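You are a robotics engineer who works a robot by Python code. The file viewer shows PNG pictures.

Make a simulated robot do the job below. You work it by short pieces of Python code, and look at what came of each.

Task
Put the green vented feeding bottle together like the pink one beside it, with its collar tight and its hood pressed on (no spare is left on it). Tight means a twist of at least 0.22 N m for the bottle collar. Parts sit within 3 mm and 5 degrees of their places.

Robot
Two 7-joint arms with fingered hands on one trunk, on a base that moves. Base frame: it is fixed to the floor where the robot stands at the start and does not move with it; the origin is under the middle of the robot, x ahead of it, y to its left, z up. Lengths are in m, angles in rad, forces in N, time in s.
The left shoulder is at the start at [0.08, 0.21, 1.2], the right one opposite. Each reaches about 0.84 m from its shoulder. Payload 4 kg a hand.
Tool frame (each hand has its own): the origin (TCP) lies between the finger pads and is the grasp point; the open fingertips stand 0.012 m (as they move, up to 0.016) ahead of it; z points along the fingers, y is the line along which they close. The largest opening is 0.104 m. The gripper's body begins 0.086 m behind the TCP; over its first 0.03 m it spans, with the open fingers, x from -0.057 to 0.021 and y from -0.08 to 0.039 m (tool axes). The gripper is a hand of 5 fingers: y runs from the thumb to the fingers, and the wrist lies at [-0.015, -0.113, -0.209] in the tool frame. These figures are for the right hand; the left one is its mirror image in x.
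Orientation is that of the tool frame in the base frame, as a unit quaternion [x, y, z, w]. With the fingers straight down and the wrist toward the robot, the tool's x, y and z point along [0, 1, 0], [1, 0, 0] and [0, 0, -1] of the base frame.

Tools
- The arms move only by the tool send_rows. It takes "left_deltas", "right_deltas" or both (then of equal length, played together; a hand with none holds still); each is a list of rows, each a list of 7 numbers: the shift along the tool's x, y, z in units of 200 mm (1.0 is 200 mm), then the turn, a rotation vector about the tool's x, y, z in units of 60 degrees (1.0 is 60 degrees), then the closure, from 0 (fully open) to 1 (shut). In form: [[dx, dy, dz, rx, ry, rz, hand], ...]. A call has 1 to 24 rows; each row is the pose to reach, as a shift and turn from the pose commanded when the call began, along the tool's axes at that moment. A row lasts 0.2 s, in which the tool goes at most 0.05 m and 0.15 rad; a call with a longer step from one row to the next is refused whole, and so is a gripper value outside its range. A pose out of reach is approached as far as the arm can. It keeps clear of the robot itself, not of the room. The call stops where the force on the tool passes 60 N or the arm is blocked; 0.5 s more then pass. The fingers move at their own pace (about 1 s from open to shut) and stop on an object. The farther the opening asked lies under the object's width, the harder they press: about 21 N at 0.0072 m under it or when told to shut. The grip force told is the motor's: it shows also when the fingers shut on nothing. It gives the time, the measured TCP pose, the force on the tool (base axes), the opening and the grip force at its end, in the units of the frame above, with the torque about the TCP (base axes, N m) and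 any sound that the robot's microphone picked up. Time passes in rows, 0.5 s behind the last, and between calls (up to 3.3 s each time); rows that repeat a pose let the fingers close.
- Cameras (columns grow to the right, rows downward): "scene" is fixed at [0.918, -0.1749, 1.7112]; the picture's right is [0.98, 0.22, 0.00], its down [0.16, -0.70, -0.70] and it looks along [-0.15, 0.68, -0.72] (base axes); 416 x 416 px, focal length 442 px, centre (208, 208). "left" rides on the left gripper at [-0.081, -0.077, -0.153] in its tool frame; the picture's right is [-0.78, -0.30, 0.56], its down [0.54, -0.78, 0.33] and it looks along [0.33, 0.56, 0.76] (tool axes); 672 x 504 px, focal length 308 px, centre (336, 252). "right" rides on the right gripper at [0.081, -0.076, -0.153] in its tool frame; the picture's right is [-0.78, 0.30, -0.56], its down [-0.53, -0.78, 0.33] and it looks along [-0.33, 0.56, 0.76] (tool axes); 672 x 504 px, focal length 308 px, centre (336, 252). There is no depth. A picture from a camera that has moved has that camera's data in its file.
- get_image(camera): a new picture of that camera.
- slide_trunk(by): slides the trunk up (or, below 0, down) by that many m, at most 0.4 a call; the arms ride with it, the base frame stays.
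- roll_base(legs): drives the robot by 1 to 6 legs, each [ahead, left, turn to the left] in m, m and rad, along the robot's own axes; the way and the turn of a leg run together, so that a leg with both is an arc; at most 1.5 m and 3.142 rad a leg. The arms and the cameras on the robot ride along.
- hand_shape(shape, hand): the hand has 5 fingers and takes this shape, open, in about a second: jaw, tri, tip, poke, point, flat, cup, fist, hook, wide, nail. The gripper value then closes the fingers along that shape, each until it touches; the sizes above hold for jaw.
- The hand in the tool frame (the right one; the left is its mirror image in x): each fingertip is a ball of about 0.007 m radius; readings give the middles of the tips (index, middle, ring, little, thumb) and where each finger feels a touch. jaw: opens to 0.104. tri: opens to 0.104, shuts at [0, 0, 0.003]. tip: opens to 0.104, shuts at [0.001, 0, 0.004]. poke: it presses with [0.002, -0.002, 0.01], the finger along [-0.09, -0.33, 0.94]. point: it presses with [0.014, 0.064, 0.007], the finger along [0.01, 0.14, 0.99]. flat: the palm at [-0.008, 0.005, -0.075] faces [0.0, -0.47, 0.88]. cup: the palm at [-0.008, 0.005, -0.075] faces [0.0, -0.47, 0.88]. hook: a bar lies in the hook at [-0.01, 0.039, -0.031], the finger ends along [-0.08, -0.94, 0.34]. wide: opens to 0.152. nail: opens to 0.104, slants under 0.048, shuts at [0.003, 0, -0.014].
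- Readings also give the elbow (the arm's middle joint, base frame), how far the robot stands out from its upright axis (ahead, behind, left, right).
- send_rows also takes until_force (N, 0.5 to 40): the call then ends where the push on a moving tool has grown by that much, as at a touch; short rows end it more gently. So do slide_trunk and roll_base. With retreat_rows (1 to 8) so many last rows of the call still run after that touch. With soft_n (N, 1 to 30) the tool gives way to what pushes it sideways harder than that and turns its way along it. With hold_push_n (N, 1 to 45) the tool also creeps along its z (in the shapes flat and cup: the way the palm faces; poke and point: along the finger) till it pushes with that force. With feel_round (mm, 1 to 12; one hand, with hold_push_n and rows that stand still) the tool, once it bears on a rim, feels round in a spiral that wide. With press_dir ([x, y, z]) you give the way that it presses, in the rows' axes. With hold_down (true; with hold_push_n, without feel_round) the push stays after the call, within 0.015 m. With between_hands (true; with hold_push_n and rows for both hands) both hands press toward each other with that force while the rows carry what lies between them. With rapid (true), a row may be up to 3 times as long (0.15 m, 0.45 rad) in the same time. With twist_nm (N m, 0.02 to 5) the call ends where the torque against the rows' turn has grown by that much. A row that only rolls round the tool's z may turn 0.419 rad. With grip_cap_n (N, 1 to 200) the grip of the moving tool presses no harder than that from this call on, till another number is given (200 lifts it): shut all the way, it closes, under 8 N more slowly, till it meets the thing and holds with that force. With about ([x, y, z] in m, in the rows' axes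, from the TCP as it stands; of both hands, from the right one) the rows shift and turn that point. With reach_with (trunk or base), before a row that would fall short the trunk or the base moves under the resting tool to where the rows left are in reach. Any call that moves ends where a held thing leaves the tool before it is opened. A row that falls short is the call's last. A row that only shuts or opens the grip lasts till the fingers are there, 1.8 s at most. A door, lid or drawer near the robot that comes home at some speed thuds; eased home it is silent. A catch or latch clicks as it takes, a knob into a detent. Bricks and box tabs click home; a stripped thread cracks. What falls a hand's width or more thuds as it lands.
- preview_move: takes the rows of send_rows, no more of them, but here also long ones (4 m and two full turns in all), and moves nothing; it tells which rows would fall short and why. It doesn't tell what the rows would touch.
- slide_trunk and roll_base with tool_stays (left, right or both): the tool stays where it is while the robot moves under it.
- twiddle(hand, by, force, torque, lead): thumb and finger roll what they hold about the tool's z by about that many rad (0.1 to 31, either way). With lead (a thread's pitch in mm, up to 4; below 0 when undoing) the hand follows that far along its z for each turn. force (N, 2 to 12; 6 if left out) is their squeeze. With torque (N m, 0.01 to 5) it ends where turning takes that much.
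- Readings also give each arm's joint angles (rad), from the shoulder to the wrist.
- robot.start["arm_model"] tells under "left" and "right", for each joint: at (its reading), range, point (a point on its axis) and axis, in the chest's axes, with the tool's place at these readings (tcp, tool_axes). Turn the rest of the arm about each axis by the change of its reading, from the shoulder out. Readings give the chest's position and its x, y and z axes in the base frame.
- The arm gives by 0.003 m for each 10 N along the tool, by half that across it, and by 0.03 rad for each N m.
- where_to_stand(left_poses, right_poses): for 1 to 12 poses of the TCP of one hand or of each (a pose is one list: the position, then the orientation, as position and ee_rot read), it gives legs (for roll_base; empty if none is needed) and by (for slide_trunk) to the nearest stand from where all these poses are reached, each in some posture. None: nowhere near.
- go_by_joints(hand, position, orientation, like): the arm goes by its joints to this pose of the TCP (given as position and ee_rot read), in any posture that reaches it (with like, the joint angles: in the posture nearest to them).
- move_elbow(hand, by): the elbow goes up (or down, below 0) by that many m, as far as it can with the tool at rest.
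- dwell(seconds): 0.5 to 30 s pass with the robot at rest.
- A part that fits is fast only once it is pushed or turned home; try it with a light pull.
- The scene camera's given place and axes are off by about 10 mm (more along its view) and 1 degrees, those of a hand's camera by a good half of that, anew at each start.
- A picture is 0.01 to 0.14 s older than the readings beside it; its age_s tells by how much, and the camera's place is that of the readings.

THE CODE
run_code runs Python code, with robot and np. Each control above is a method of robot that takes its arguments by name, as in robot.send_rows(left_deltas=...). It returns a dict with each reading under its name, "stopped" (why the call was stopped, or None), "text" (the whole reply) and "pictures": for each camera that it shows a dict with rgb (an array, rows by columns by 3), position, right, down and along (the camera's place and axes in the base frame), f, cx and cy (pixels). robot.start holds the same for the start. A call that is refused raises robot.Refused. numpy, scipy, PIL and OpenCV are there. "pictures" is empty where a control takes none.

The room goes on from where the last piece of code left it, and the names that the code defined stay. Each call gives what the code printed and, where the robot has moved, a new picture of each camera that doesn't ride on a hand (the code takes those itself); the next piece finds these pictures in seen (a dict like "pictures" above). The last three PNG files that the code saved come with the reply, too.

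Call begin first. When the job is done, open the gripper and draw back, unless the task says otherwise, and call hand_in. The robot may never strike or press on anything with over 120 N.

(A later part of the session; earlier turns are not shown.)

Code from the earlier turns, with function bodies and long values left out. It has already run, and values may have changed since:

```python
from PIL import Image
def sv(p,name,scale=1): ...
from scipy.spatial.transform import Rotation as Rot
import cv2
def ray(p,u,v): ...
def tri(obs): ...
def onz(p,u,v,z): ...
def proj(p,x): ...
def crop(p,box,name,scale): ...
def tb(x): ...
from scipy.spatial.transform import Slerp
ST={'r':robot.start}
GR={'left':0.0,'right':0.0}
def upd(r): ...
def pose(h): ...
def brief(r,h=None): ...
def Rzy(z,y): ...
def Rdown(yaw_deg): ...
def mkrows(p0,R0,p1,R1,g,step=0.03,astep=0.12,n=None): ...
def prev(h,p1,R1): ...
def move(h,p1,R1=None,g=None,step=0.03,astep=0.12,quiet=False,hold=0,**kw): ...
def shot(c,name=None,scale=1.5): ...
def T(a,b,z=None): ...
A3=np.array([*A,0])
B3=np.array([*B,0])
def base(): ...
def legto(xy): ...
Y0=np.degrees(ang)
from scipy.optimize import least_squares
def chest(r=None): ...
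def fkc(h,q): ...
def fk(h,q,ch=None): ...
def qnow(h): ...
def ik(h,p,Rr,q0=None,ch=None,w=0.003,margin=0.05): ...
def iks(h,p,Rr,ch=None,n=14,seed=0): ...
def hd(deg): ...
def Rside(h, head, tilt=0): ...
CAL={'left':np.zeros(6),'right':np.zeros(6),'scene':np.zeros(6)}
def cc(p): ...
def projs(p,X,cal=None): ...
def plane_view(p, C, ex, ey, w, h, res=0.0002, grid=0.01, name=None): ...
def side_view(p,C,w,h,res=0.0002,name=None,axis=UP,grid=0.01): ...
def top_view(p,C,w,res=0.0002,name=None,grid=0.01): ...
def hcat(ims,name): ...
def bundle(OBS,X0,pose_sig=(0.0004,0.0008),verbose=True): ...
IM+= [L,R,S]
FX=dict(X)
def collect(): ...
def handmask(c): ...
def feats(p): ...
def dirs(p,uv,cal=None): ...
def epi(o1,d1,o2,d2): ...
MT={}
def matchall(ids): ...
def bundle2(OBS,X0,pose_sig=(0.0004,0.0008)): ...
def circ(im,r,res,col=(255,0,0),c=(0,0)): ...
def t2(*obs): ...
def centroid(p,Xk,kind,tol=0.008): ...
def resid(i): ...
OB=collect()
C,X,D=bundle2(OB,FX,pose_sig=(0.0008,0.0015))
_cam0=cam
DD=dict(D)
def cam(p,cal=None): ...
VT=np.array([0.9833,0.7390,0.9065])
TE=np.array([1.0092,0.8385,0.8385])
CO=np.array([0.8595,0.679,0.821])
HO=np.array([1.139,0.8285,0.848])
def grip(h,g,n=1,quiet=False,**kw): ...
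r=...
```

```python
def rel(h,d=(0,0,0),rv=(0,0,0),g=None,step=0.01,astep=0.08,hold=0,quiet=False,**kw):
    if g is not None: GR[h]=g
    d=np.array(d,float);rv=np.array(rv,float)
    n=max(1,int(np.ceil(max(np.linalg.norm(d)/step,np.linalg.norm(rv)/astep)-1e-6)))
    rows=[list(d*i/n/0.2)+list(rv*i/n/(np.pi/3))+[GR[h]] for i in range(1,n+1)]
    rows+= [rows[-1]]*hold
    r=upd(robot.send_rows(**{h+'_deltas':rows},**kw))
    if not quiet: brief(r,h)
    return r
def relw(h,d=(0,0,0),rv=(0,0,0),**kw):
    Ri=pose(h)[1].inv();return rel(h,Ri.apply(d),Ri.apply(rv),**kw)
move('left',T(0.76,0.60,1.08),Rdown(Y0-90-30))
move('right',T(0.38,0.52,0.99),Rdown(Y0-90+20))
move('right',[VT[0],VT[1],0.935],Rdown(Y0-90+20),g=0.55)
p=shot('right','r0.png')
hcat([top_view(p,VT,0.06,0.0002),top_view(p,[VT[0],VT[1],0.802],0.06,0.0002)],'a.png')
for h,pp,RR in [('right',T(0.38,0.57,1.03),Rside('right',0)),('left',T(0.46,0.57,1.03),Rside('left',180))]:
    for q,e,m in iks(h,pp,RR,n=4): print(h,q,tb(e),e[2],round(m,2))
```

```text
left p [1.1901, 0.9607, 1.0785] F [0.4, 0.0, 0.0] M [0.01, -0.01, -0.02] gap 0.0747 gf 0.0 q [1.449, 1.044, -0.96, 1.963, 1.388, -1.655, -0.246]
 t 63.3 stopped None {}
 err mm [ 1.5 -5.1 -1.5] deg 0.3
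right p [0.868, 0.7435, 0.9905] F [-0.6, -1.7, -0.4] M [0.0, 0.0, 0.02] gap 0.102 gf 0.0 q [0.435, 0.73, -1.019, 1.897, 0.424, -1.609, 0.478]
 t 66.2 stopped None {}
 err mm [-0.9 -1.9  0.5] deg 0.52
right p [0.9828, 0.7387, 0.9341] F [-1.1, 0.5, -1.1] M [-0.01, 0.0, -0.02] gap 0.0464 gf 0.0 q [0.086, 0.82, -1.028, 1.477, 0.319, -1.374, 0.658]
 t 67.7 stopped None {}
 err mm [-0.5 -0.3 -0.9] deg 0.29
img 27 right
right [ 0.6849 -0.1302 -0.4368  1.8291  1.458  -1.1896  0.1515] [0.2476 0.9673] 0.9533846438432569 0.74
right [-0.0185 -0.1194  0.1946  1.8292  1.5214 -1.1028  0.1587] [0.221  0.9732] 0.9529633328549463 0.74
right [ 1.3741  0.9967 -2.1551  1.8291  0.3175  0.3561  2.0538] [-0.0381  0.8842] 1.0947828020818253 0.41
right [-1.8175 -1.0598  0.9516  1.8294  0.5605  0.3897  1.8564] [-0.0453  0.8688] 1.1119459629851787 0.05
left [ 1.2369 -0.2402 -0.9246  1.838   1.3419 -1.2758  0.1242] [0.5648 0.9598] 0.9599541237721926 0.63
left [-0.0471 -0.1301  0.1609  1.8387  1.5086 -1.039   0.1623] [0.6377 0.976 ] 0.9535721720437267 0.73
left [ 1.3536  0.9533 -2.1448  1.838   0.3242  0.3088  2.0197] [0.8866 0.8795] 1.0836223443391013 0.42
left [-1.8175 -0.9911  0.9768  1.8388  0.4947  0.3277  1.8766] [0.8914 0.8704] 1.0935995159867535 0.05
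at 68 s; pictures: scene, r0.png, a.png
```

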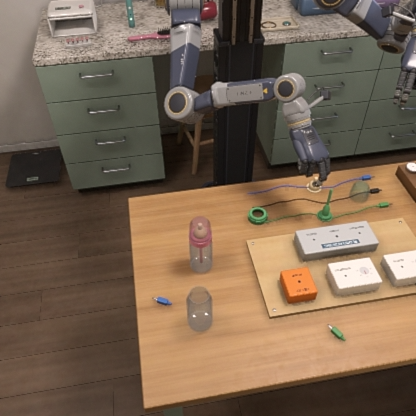

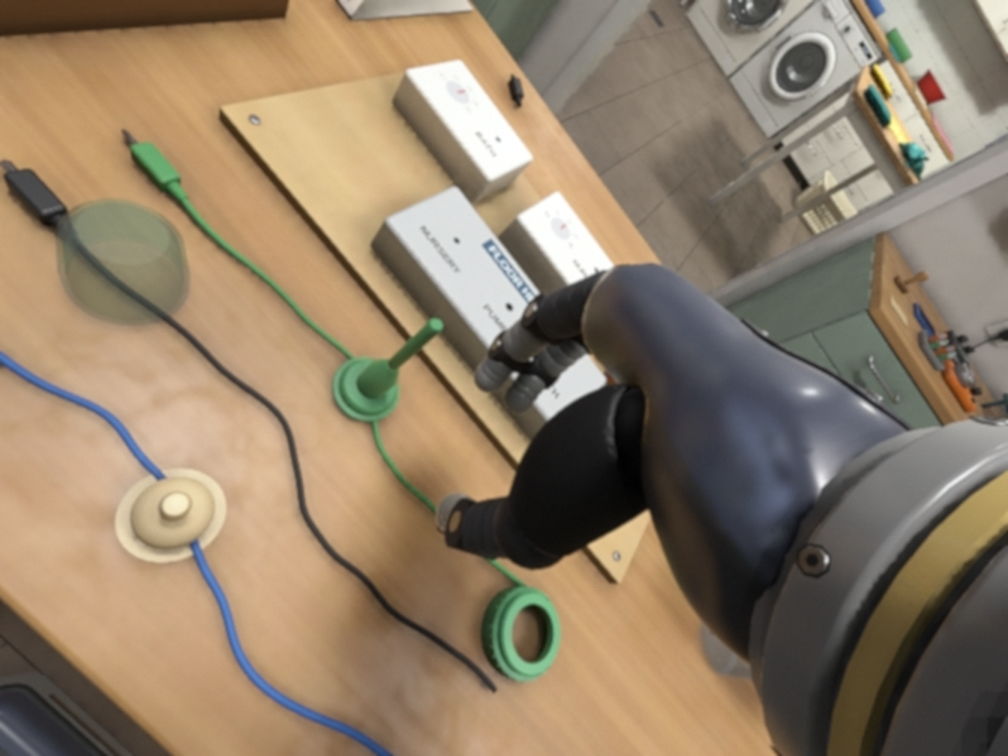

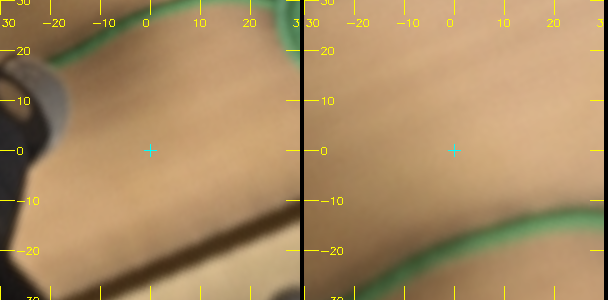

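```python
print(ST['r']['text'])
p=IM[27];resid(27)
v=onz(cc(p),436/1.5,325/1.5,0.9065);v2=onz(cc(p),366/1.5,390/1.5,0.802);print(v,v2,tb(v),v-VT)
pl=shot('left','l0.png')
r=upd(robot.dwell(seconds=2));p2=shot('right')
hcat([top_view(p,v,0.06,0.0002),top_view(p2,[v[0],v[1],0.802],0.06,0.0002),top_view(p2,[TE[0],TE[1],0.802],0.06,0.0002),top_view(p2,CO,0.06,0.0002),top_view(p2,[HO[0],HO[1],0.80],0.06,0.0002)],'a.png')
```

```text
time: 67.7
left_position: [1.1896, 0.961, 1.0783]
left_ee_rot: [0.998, -0.065, 0.002, 0.001]
left_ft_force: [0.4, -0.6, 0.7]
left_moment: [0.02, -0.02, -0.04]
left_finger_gap: 0.0747
left_finger_force: 0.1
left_shape: tri
left_fingertips: [[-0.0088, 0.0429, 0.0039], [0.0086, 0.0425, 0.0035], [0.0245, -0.0066, -0.0549], [0.0357, -0.0082, -0.0614], [0.0, -0.0443, 0.0022]]
left_joint angles: [1.452, 1.042, -0.958, 1.972, 1.389, -1.656, -0.244]
left_elbow: [1.1924, 1.2967, 1.0852]
right_position: [0.9828, 0.7387, 0.9341]
right_ee_rot: [0.932, 0.362, -0.001, 0.001]
right_ft_force: [-1.1, 0.5, -1.1]
right_moment: [-0.01, 0.0, -0.02]
right_finger_gap: 0.0464
right_finger_force: 0.0
right_shape: tri
right_fingertips: [[0.0097, 0.0306, 0.0035], [-0.0092, 0.0298, 0.0039], [-0.025, -0.0072, -0.0558], [-0.0371, -0.0084, -0.062], [-0.0004, -0.0307, 0.003]]
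right_joint angles: [0.086, 0.82, -1.028, 1.477, 0.319, -1.374, 0.658]
right_elbow: [0.6142, 0.8428, 1.0372]
right joints allow a turn about the tool's z of: [2.094, -2.094]
trunk travel left (down, up): [-0.624, 0.216]
robot x, y, heading: [0.7307, 1.2086, -1.173]
stands out: [0.595, 0.27, 0.533, 0.311]
chest position: [0.7319, 1.2025, 1.2484]
chest axes: [[0.3847, -0.923, -0.0024], [0.923, 0.3847, -0.0015], [0.0023, -0.0016, 1.0]]
27 {'s1': array([-2.2, -1.2]), 's3': array([-1. , -0.5]), 'gf': array([-1.4, -1. ])}
[1.0461 0.7211 0.9065] [1.0457 0.7212 0.802 ] [0.5341 0.4293] [ 0.0628 -0.0179  0.    ]
img 28 left
img 29 right
at 70 s; pictures: scene, l0.png, a.png
```

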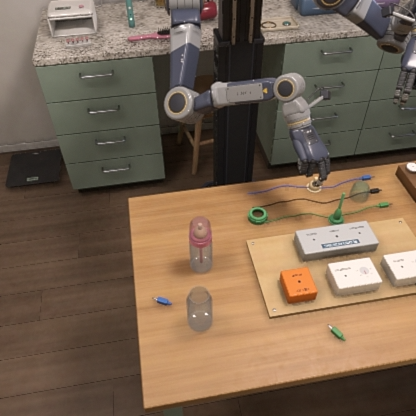

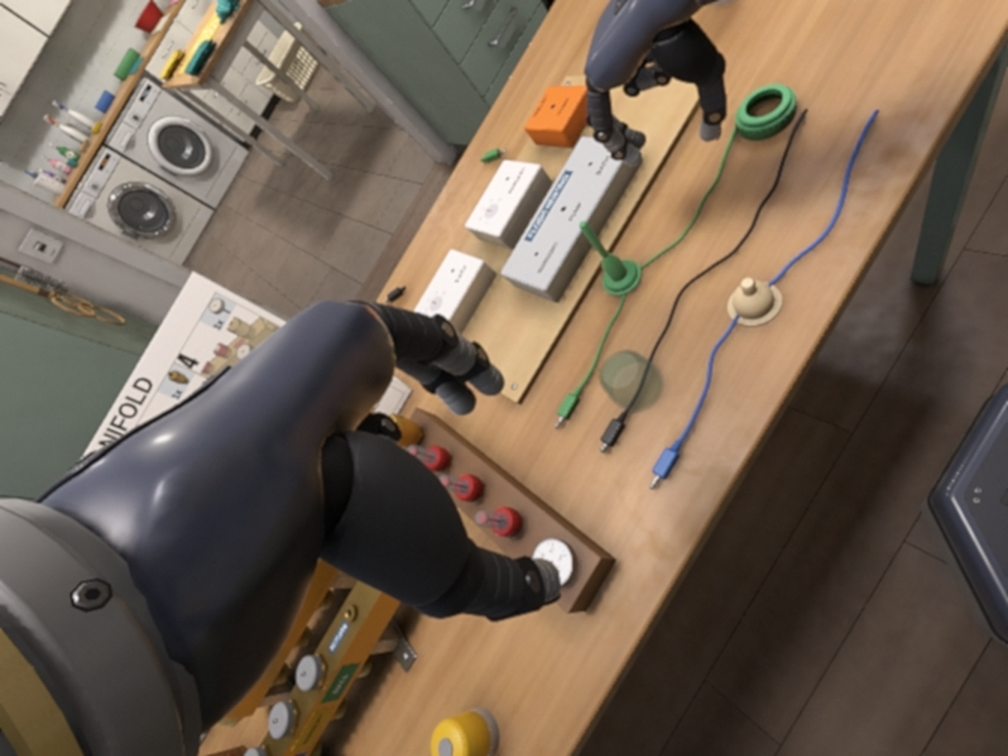

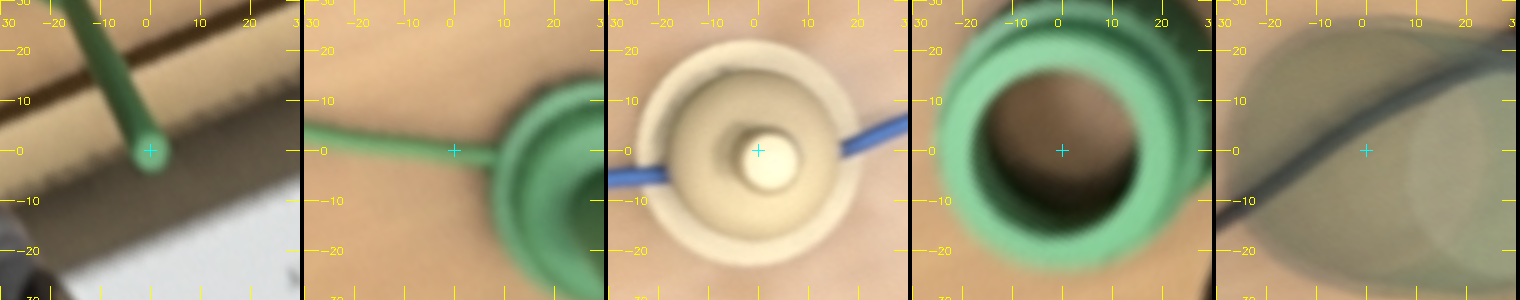

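```python
def greenmask(p):
    im=np.asarray(p['rgb']).astype(int);return (im[...,1]-im[...,0]>25)&(im[...,1]-im[...,2]>15)
ims=[top_view(IM[29],[1.076,0.712,0.802],0.12,0.0004)]
for k in range(3):
    r=upd(robot.dwell(seconds=3));p=shot('right');ims.append(top_view(p,[1.076,0.712,0.802],0.12,0.0004))
hcat(ims,'a.png');sv(p,'r0.png',1.5)
```

```text
img 30 right
img 31 right
img 32 right
at 79 s; pictures: scene, a.png, r0.png
```

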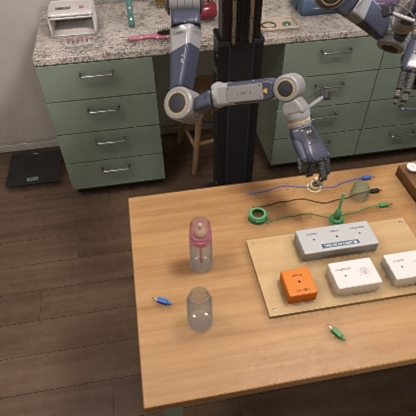

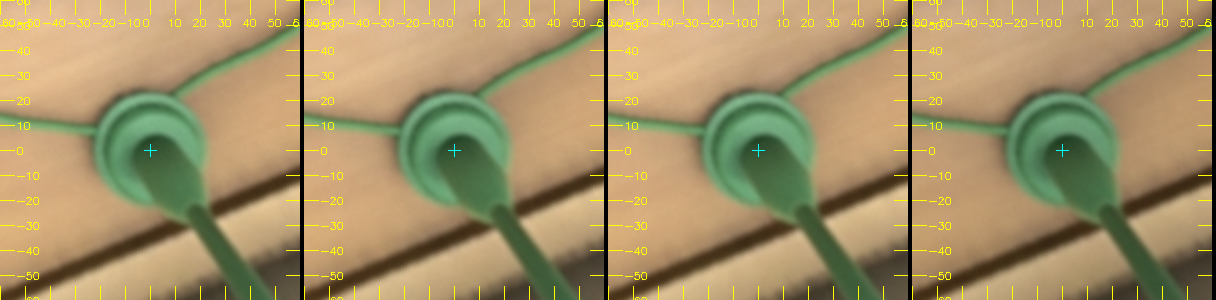

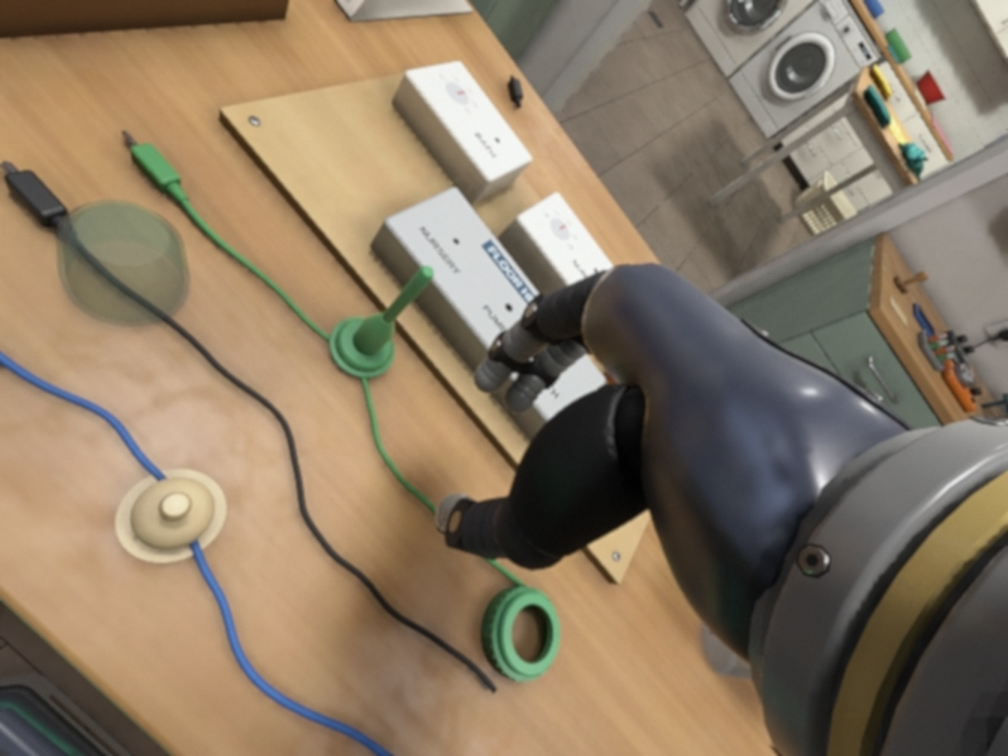

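```python
VT=onz(cc(IM[32]),425/1.5,272/1.5,0.9065);print(VT)
relw('right',[0,0,0.015])
move('right',[VT[0],VT[1],0.935],Rdown(Y0-90+20),step=0.02)
upd(robot.dwell(seconds=1.0))
p=shot('right','r0.png');pl=shot('left')
hcat([top_view(p,VT,0.06,0.0002),top_view(p,[VT[0],VT[1],0.802],0.06,0.0002),side_view(pl,VT,0.1,0.1,0.00033)],'a.png')
print(pose('right')[1].inv().apply(VT-pose('right')[0]),pose('right')[1].inv().apply([0,0,-1]))
```

```text
[1.0756 0.7152 0.9065]
right p [0.9819, 0.7389, 0.9492] F [-0.3, -0.6, 0.4] M [0.02, 0.02, -0.01] gap 0.0463 gf 0.1 q [0.079, 0.845, -1.011, 1.496, 0.335, -1.41, 0.654]
 t 79.6 stopped None {}
right p [1.0769, 0.7142, 0.9358] F [-0.4, 0.2, 1.0] M [0.0, -0.01, -0.02] gap 0.0463 gf 0.1 q [-0.211, 1.026, -0.927, 1.016, 0.389, -1.206, 0.656]
 t 81.1 stopped None {}
 err mm [ 1.3 -1.   0.8] deg 0.34
img 33 right
img 34 left
[-0.0016 -0.0008  0.029 ] [-0.0045  0.0004  1.    ]
at 82 s; pictures: scene, r0.png, a.png
```

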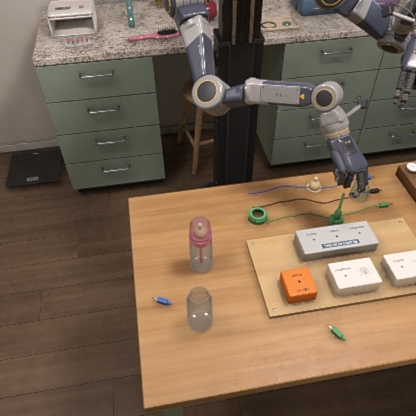

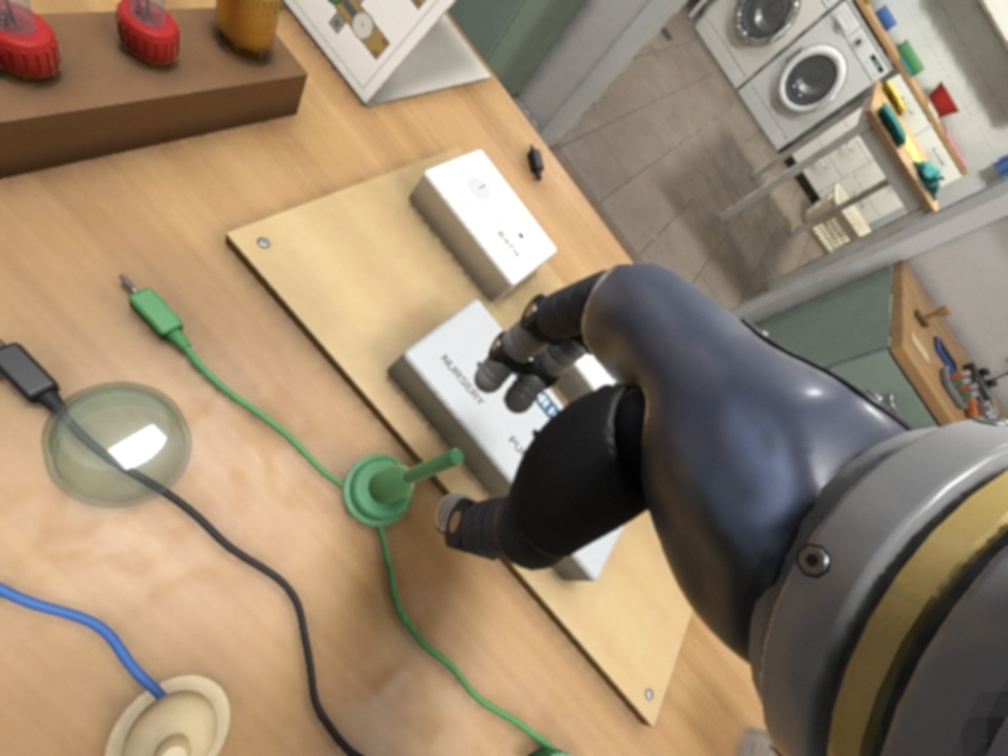

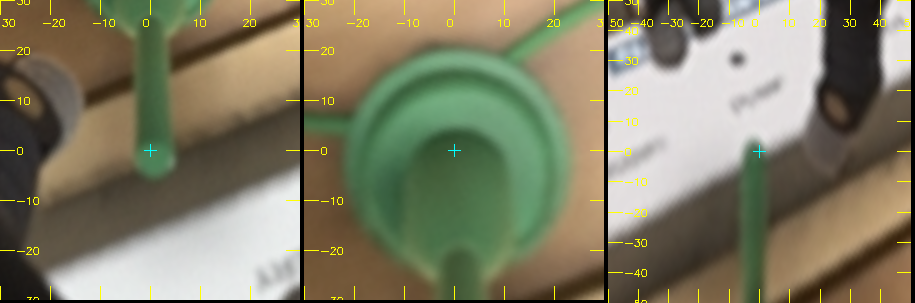

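```python
VT=np.array([1.0764,0.7132,0.9065])
CAMT={}
def camtool(h):
    # nominal camera pose in tool frame from a picture
    p=[q for q in IM if q['cam']==h and 'tp' in q][-1]
    return p
def tips_overlay(p,name=None,scale=2,box=None):
    h=p['cam'];tp,tR=pose(h);im=cv2.resize(np.asarray(p['rgb']).astype(np.uint8),None,fx=scale,fy=scale,interpolation=cv2.INTER_CUBIC)
    for t in ST['r'][h+'_fingertips']:
        X=tp+tR.apply(t);uv=projs(p,X)[0]*scale;d=(X-cam(p)[0])@cam(p)[1][:,2]
        cv2.circle(im,(int(uv[0]),int(uv[1])),int(0.007*308/d*scale),(255,255,0),1)
    if box: im=im[box[1]*scale:box[3]*scale,box[0]*scale:box[2]*scale]
    if name: Image.fromarray(im).save(name)
    return im
tp,tR=pose('right');d=tR.inv().apply([VT[0],VT[1],0.878]-tp)+[0,-0.002,0];print(d)
rel('right',d,g=0.7,step=0.012)
p=shot('right');a=tips_overlay(p,None,4,(220,220,420,400))
hcat([a,top_view(p,[VT[0],VT[1],0.802],0.06,0.0002)],'a.png')
```

```text
[-0.0025 -0.0008  0.0575]
right p [1.0758, 0.7145, 0.8789] F [0.3, 0.4, 0.3] M [0.03, 0.01, -0.01] gap 0.0324 gf 0.1 q [-0.218, 0.956, -0.969, 0.929, 0.353, -1.065, 0.681]
 t 83.4 stopped None {}
img 35 right
at 83 s; pictures: scene, a.png
```

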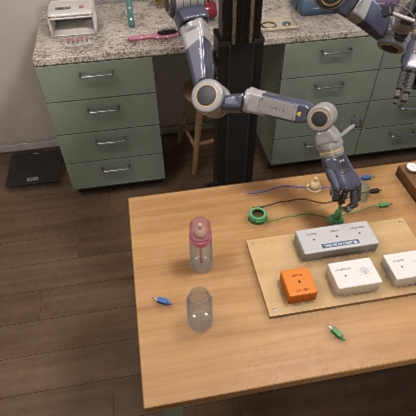

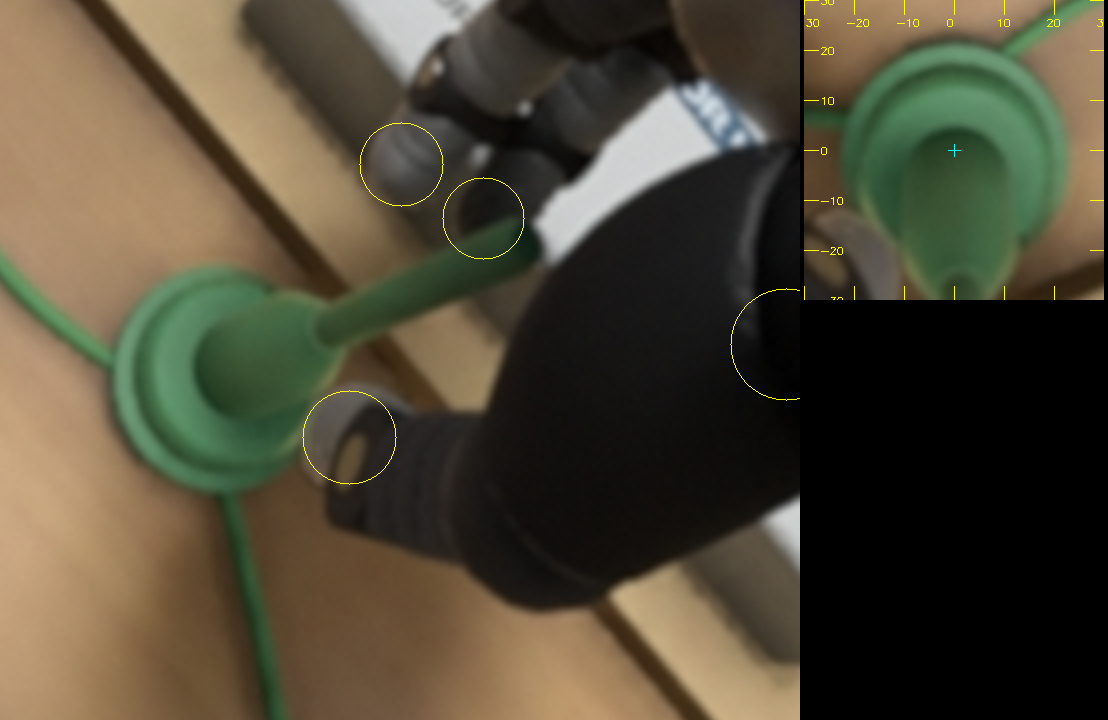

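```python
r=grip('right',1.0,n=2,grip_cap_n=5)
print([l for l in r['text'].split('\n') if 'touch' in l or 'feel' in l])
p=shot('right');a=tips_overlay(p,None,4,(220,220,420,400));pl=shot('left')
hcat([a,side_view(pl,[VT[0],VT[1],0.86],0.08,0.16,0.00025)],'a.png')
```

```text
right p [1.0758, 0.7145, 0.8794] F [-1.2, -0.1, 0.0] M [-0.03, 0.0, 0.04] gap 0.0 gf 4.2 q [-0.218, 0.958, -0.969, 0.929, 0.353, -1.066, 0.682]
 t 85.7 stopped None {'right_touch': [[0.0037, 0.0011, 0.0035], [-0.0035, 0.002, 0.0045], None, None, [0.0004, -0.0028, 0.0036]]}
  tips [[0.0086, 0.0036, 0.0034], [-0.0093, 0.0053, 0.0037], [-0.0242, -0.0071, -0.0604], [-0.0361, -0.0075, -0.0648], [-0.0004, -0.0092, 0.0029]]
['right_touch: [[0.0037, 0.0011, 0.0035], [-0.0035, 0.002, 0.0045], -, -, [0.0004, -0.0028, 0.0036]]']
img 36 right
img 37 left
at 86 s; pictures: scene, a.png
```

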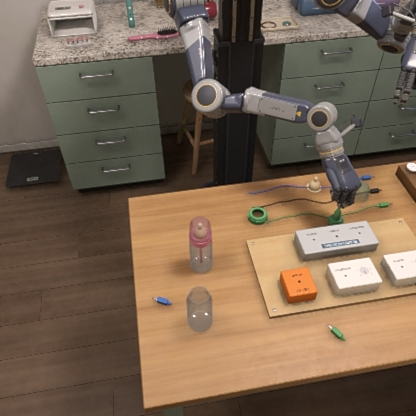

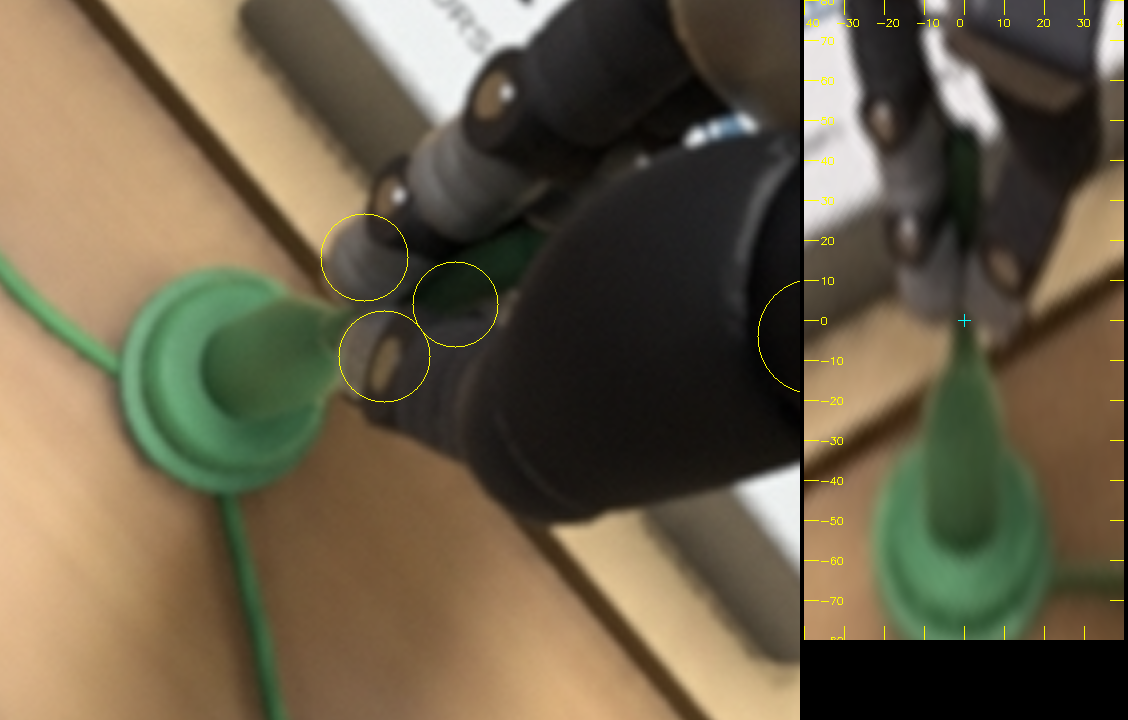

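```python
relw('right',[0,0,0.03],step=0.008)
p=shot('right');a=tips_overlay(p,None,3,(220,220,420,400))
relw('right',[0,0,0.09]+0.05*B3-0.07*A3,step=0.02)
p=shot('right');b=tips_overlay(p,None,3,(220,220,420,400))
hcat([a,b],'a.png')
prev('right',T(0.38,0.50,0.99),Rside('right',0))
prev('left',T(0.56,0.50,0.99),Rside('left',180))
```

```text
right p [1.0753, 0.7148, 0.9073] F [-0.4, 0.3, 0.6] M [0.02, 0.0, 0.02] gap 0.0 gf 3.7 q [-0.204, 0.986, -0.948, 0.99, 0.368, -1.143, 0.668]
 t 87.0 stopped None {'right_touch': [[0.004, 0.0021, 0.0014], [-0.0038, 0.0025, 0.0031], None, None, [0.0012, -0.0018, 0.0023]]}
img 38 right
right p [0.9901, 0.7326, 0.9978] F [-0.5, 0.0, 0.0] M [0.02, 0.0, -0.02] gap 0.0 gf 3.6 q [0.035, 0.956, -0.939, 1.487, 0.417, -1.501, 0.635]
 t 88.8 stopped None {'right_touch': [[0.0037, 0.0016, 0.003], [-0.0041, 0.0027, 0.0027], None, None, [0.0005, -0.0018, 0.0027]]}
img 39 right
every row is in reach
right fingertips at the last pose, as now bent (base frame): [[0.882, 0.729, 1.0], [0.883, 0.725, 0.983], [0.817, 0.709, 0.966], [0.812, 0.709, 0.955], [0.877, 0.737, 0.991]]
every row is in reach
left fingertips at the last pose, as now bent (base frame): [[1.056, 0.755, 0.998], [1.056, 0.755, 0.98], [1.091, 0.824, 0.964], [1.097, 0.828, 0.953], [1.023, 0.837, 0.99]]
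at 89 s; pictures: scene, a.png
```

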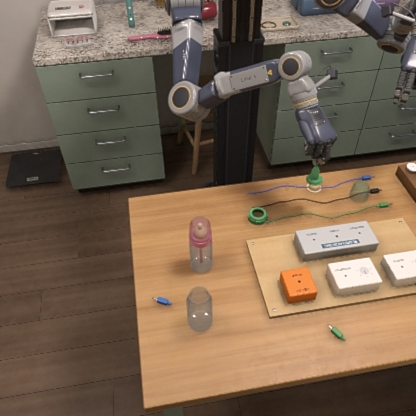

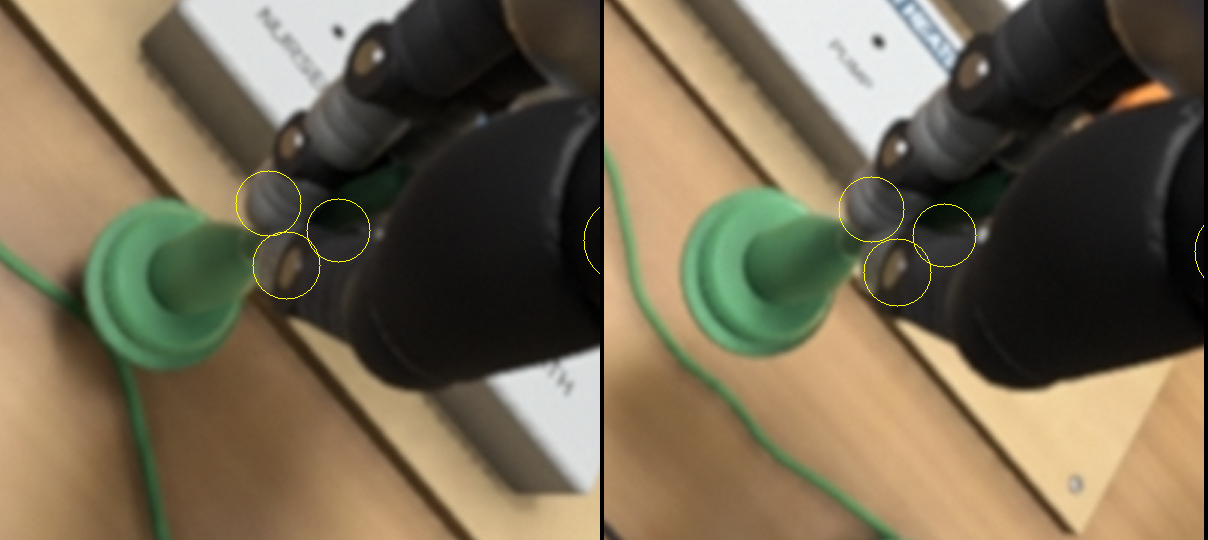

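```python
r=grip('right',1.0,n=3,grip_cap_n=8)
p=shot('right');a=tips_overlay(p,None,3,(220,220,420,400))
p0,R0=pose('right');R1=Rside('right',0);sl=Slerp([0,1],Rot.concatenate([R0,R1]))
move('right',(p0+T(0.38,0.50,0.99))/2,sl(0.45),step=0.015,astep=0.06)
p=shot('right');b=tips_overlay(p,None,3,(220,220,420,400))
hcat([a,b],'a.png')
```

```text
right p [0.9914, 0.7334, 0.9966] F [0.2, 0.0, 0.1] M [0.01, -0.01, -0.02] gap 0.0 gf 5.4 q [0.031, 0.96, -0.939, 1.484, 0.417, -1.501, 0.635]
 t 89.9 stopped None {}
  tips [[0.0088, 0.0, 0.0037], [-0.0085, 0.0013, 0.0033], [-0.0253, -0.0045, -0.0651], [-0.0367, -0.006, -0.0696], [0.0007, -0.0043, 0.0023]]
img 40 right
right p [0.9347, 0.7303, 0.9956] F [-0.3, 0.1, 0.5] M [0.03, -0.02, -0.02] gap 0.0 gf 5.3 q [0.422, 0.499, -0.731, 1.712, 0.771, -1.169, 0.471]
 t 92.7 stopped None {'right_touch': [[0.0028, 0.0051, -0.0107], None, None, None, None]}
 err mm [0.7 0.1 2.3] deg 0.32
img 41 right
at 93 s; pictures: scene, a.png
```

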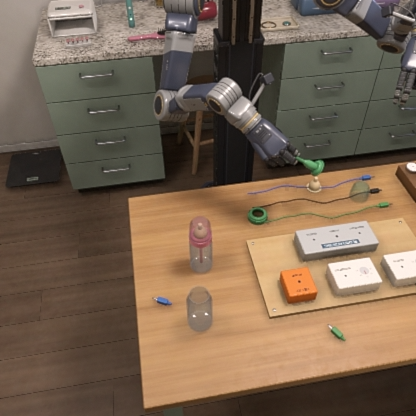

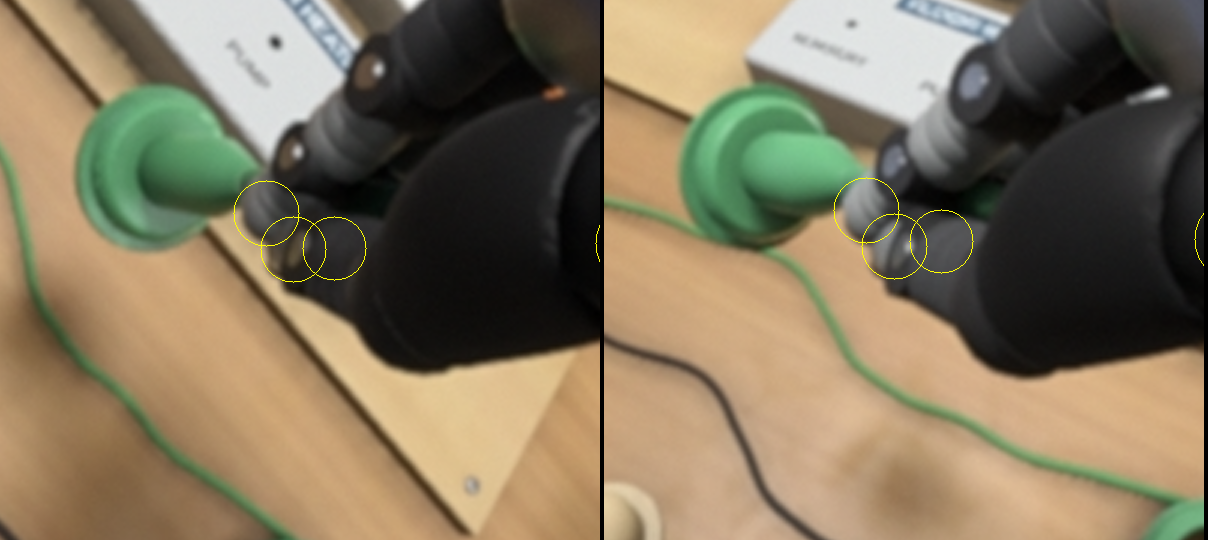

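```python
move('left',T(0.68,0.52,1.02),Slerp([0,1],Rot.concatenate([pose('left')[1],Rside('left',180)]))(0.6),g=0.2)
pl=shot('left','l0.png');pr=shot('right','r0.png')
brief(ST['r'],'right')
```

```text
left p [1.1455, 0.8621, 1.0198] F [-0.2, 0.1, 0.6] M [0.02, 0.02, 0.04] gap 0.0846 gf 0.1 q [1.279, 0.686, -0.937, 1.496, 1.642, -1.429, -0.073]
 t 94.8 stopped None {'right_touch': [[0.0027, 0.0052, -0.0113], None, None, None, None]}
 err mm [-0.2  1.  -0.2] deg 0.27
img 42 left
img 43 right
right p [0.9332, 0.7292, 0.9966] F [-0.6, 0.7, -0.2] M [-0.01, 0.0, -0.01] gap 0.0 gf 5.4 q [0.424, 0.501, -0.731, 1.714, 0.771, -1.175, 0.471]
 t 94.8 stopped None {'right_touch': [[0.0027, 0.0052, -0.0113], None, None, None, None]}
at 95 s; pictures: scene, l0.png, r0.png
```

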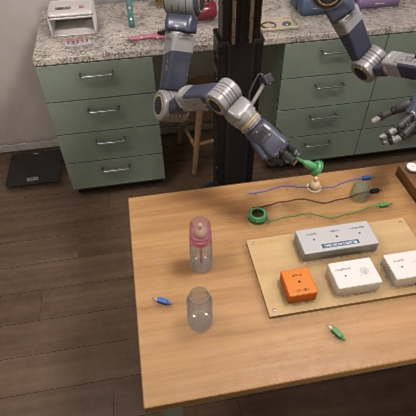

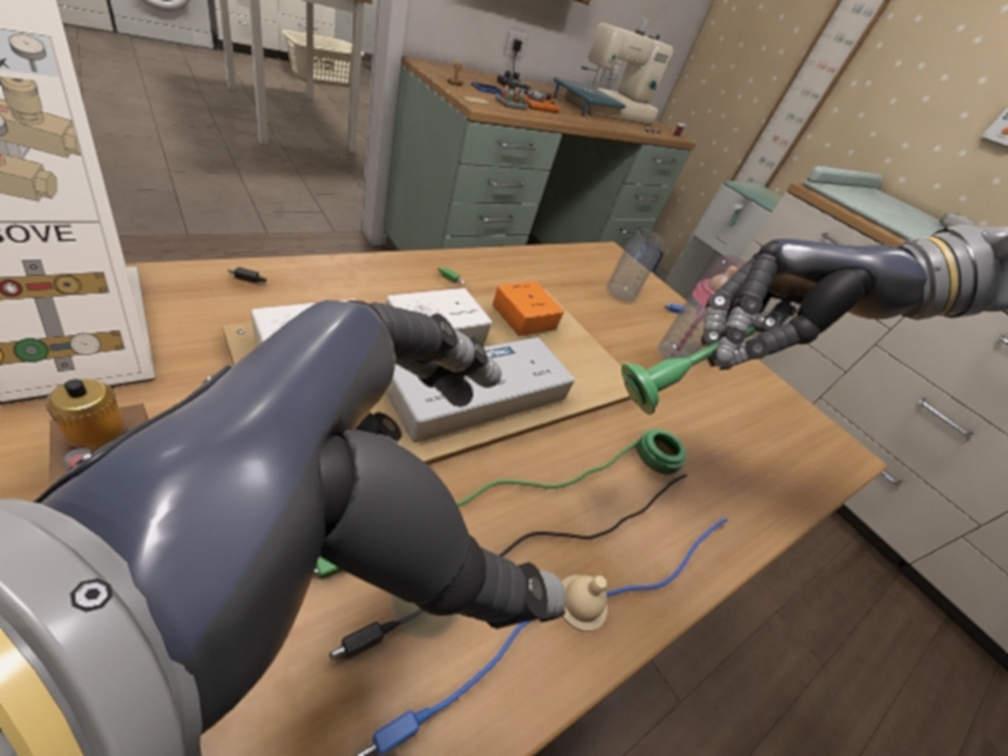

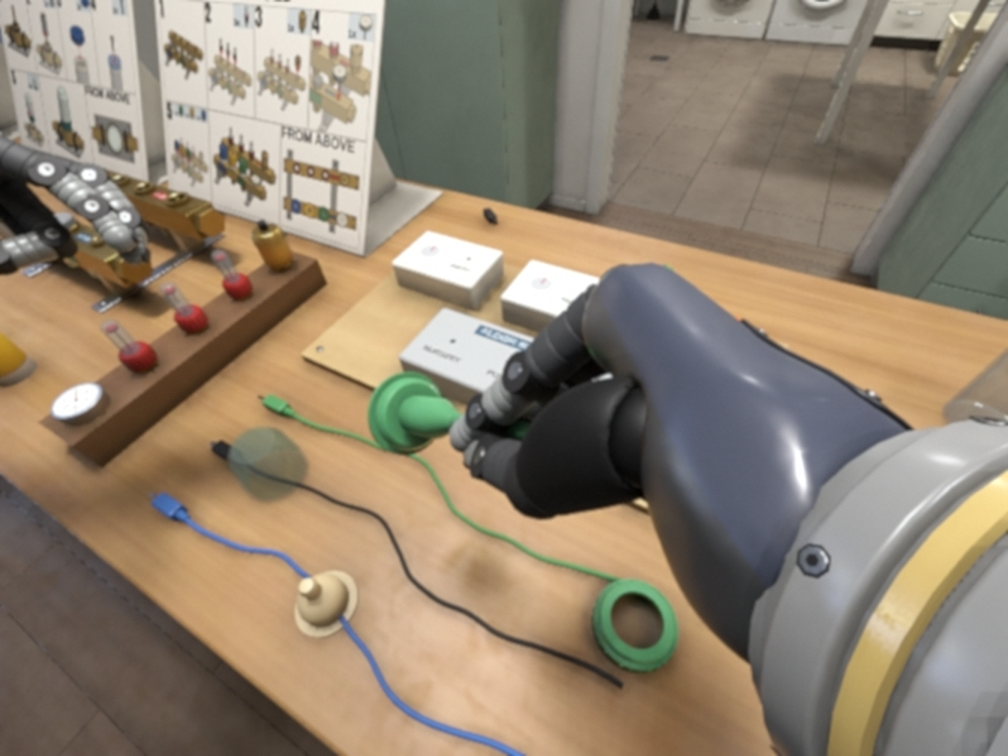

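```python
from scipy import ndimage as ndi
PROF={'vent':[(0,0),(0,22.5),(2.5,22.5),(2.5,18.5),(8,18),(8,9.5),(35,9.5),(48,3.75),(106.5,3.75),(106.5,0)],
'teat':[(0,0),(0,22.5),(2,22.5),(2,17),(6,16.8),(11,16),(16,13.5),(21,9),(24,5.5),(34,5.5),(38.5,4.5),(38.5,0)],
'collar':[(0,0),(0,28),(15.5,28),(15.5,24),(21,24),(21,0)]}
SDF={}
def sdf(kind):
    if kind not in SDF:
        res=0.1;m=np.zeros((2000,1400),np.uint8)
        pr=PROF[kind];pts=[(700+r/res,400+s/res) for s,r in pr]+[(700-r/res,400+s/res) for s,r in pr[::-1]]
        cv2.fillPoly(m,[np.round(pts).astype(np.int32)],1)
        SDF[kind]=(ndi.distance_transform_edt(m==0)-ndi.distance_transform_edt(m==1))*res
    return SDF[kind]
def score(p,kind):
    im=np.asarray(p['rgb']).astype(float)
    if kind in('vent','collar'): return (im[...,1]-np.maximum(im[...,0],im[...,2]))/(im.sum(2)+30)*3
def contour(p,kind,C,rad,thr=0.09):
    sc=score(p,kind);k=4
    big=cv2.resize(sc,None,fx=k,fy=k,interpolation=cv2.INTER_LINEAR)
    m=(big>thr).astype(np.uint8);m=cv2.morphologyEx(m,cv2.MORPH_OPEN,cv2.getStructuringElement(cv2.MORPH_ELLIPSE,(13,13)))
    cs,_=cv2.findContours(m,cv2.RETR_EXTERNAL,cv2.CHAIN_APPROX_NONE)
    uv=np.vstack([c[::5,0] for c in cs]).astype(float);uv=(uv+0.5)/k
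    o,d=dirs(p,uv);dist=np.linalg.norm(np.cross(np.array(C)-o,d),axis=1)
    return uv[dist<rad]
def sil_res(p,uv,kind,C,ax):
    o,d=dirs(p,uv);t0=(C+ax*0.02-o)@d.T
    t=t0[:,None]+np.linspace(-0.07,0.07,200)[None]
    X=(o+t[...,None]*d[:,None]-C)*1000;s=X@ax;r=np.sqrt(np.maximum((X**2).sum(-1)-s**2,0))
    return ndi.map_coordinates(sdf(kind),[400+s/0.1,700+r/0.1],order=1,mode='nearest').min(1)
def draw_model(p,kind,C,ax,uv=None,scale=5,half=70):
    c=projs(p,C+ax*0.02)[0];x0,y0=int(c[0]-half),int(c[1]-half)
    M=np.array([[scale,0,-(x0-0.5)*scale-0.5],[0,scale,-(y0-0.5)*scale-0.5]],float)
    im=cv2.warpAffine(np.asarray(p['rgb']).astype(np.uint8),M,(2*half*scale,2*half*scale),flags=cv2.INTER_CUBIC)
    e1=np.cross(ax,[0.3,0.5,0.8]);e1/=np.linalg.norm(e1);e2=np.cross(ax,e1);th=np.linspace(0,2*np.pi,60)
    for s,r in PROF[kind]:
        if r==0: continue
        q=(projs(p,C+ax*s/1000+r/1000*(np.cos(th)[:,None]*e1+np.sin(th)[:,None]*e2))-[x0,y0])*scale
        for a in q[::2]: cv2.circle(im,(int(a[0]),int(a[1])),1,(255,0,255),-1)
    if uv is not None:
        for a in (uv-[x0,y0])*scale: cv2.circle(im,(int(a[0]),int(a[1])),1,(255,255,0),-1)
    return im
def fit(ps,kind,C,ax,rad=0.05,name='fit.png',fixax=False,half=70,scale=4,prior=None):
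    C=np.array(C,float);ax=np.array(ax,float);ax/=np.linalg.norm(ax)
    U=[contour(p,kind,C+ax*0.015,rad) for p in ps]
    for fs in (3,1,0.4):
        e1=np.cross(ax,[0.3,0.5,0.8]);e1/=np.linalg.norm(e1);e2=np.cross(ax,e1)
        def un(x):
            a=ax+(0 if fixax else 1)*(e1*x[3]+e2*x[4])/50;return C+x[:3]/1000,a/np.linalg.norm(a)
        def f(x):
            c,a=un(x);r=[sil_res(p,u,kind,c,a)-0.15 for p,u in zip(ps,U)]+[x*0.02]
            if prior: r.append(prior(c,a))
            return np.concatenate(r)
        s=least_squares(f,np.zeros(5),loss='cauchy',f_scale=fs,jac=lambda x:np.array([(f(x+0.1*e)-f(x-0.1*e))/0.2 for e in np.eye(5)]).T,max_nfev=25)
        C,ax=un(s.x)
    r=s.fun[:sum(len(u) for u in U)];print('inliers',(np.abs(r)<0.7).sum(),'of',len(r),'C',C,'ax',ax)
    if name: hcat([draw_model(p,kind,C,ax,u,scale,half) for p,u in zip(ps,U)],name)
    return C,ax
c0=t2((42,638,388),(43,402,413))[0];c1=t2((42,692,360),(43,455,420))[0]
VC,VA=fit([IM[42],IM[43]],'vent',c0,c1-c0)
tp,tR=pose('right');print(tR.inv().apply(VC-tp),tR.inv().apply(VA))
```

```text
inliers 136 of 295 C [0.9965 0.7376 0.9587] ax [-0.7868 -0.1644  0.5949]
[0.0178 0.0257 0.0674] [-0.1693 -0.2605 -0.9505]
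at 95 s; pictures: fit.png
```

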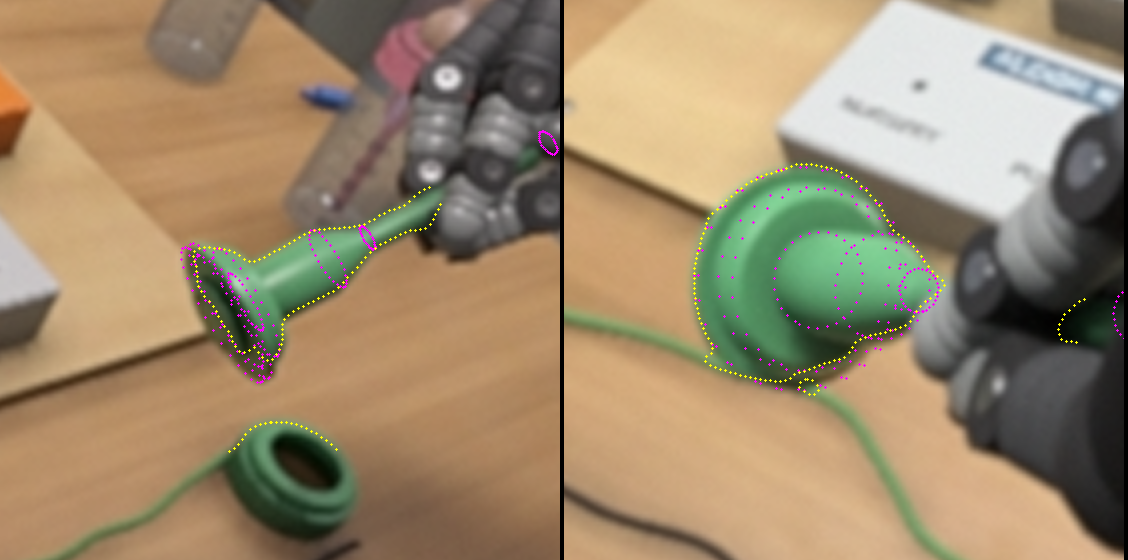

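```python
def rot_between(a,b):
    a=a/np.linalg.norm(a);b=b/np.linalg.norm(b);c=np.cross(a,b);s=np.linalg.norm(c)
    return Rot.from_rotvec(c/max(s,1e-9)*np.arctan2(s,a@b))
tp,tR=pose('right');cin=tR.inv().apply(VC-tp);ain=tR.inv().apply(VA)
R1=rot_between(VA,-A3)*tR;HC=T(0.47,0.50,0.98)
move('right',HC-R1.apply(cin),R1,step=0.015,astep=0.06)
move('left',HC+0.06*A3,Rside('left',180),g=0.25,step=0.02,astep=0.1)
pl=shot('left','l0.png');pr=shot('right')
tp,tR=pose('right')
VC,VA=fit([pl,pr],'vent',tp+tR.apply(cin),tR.apply(ain))
print(tR.inv().apply(VC-tp),tR.inv().apply(VA))
tp,tR=pose('left');print('in left',tR.inv().apply(VC-tp),tR.inv().apply(VA))
```

```text
right p [0.8899, 0.7402, 0.9713] F [-0.3, 1.0, -1.3] M [0.03, 0.02, 0.0] gap 0.0 gf 5.7 q [0.562, 0.274, -0.538, 1.351, 1.655, -1.196, -0.283]
 t 97.6 stopped None {'right_touch': [[0.0037, 0.0051, -0.0116], None, None, None, None]}
 err mm [ 0.3  2.2 -1.6] deg 0.54
left p [1.0153, 0.7847, 0.9811] F [1.3, -0.3, -0.9] M [0.0, -0.01, -0.01] gap 0.0775 gf 0.0 q [1.141, 0.206, -0.983, 1.436, 1.756, -1.091, -0.024]
 t 100.0 stopped None {'right_touch': [[0.0022, 0.0054, -0.0106], None, None, None, None]}
 err mm [ 0.3 -0.1  1.1] deg 0.29
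img 44 left
img 45 right
inliers 179 of 309 C [0.9586 0.7639 0.9821] ax [-0.9152 -0.3994 -0.053 ]
[0.021  0.0252 0.066 ] [-0.2194 -0.252  -0.9425]
in left [-0.0009 -0.003   0.0603] [0.056  0.0114 0.9984]
at 100 s; pictures: scene, l0.png, fit.png
```

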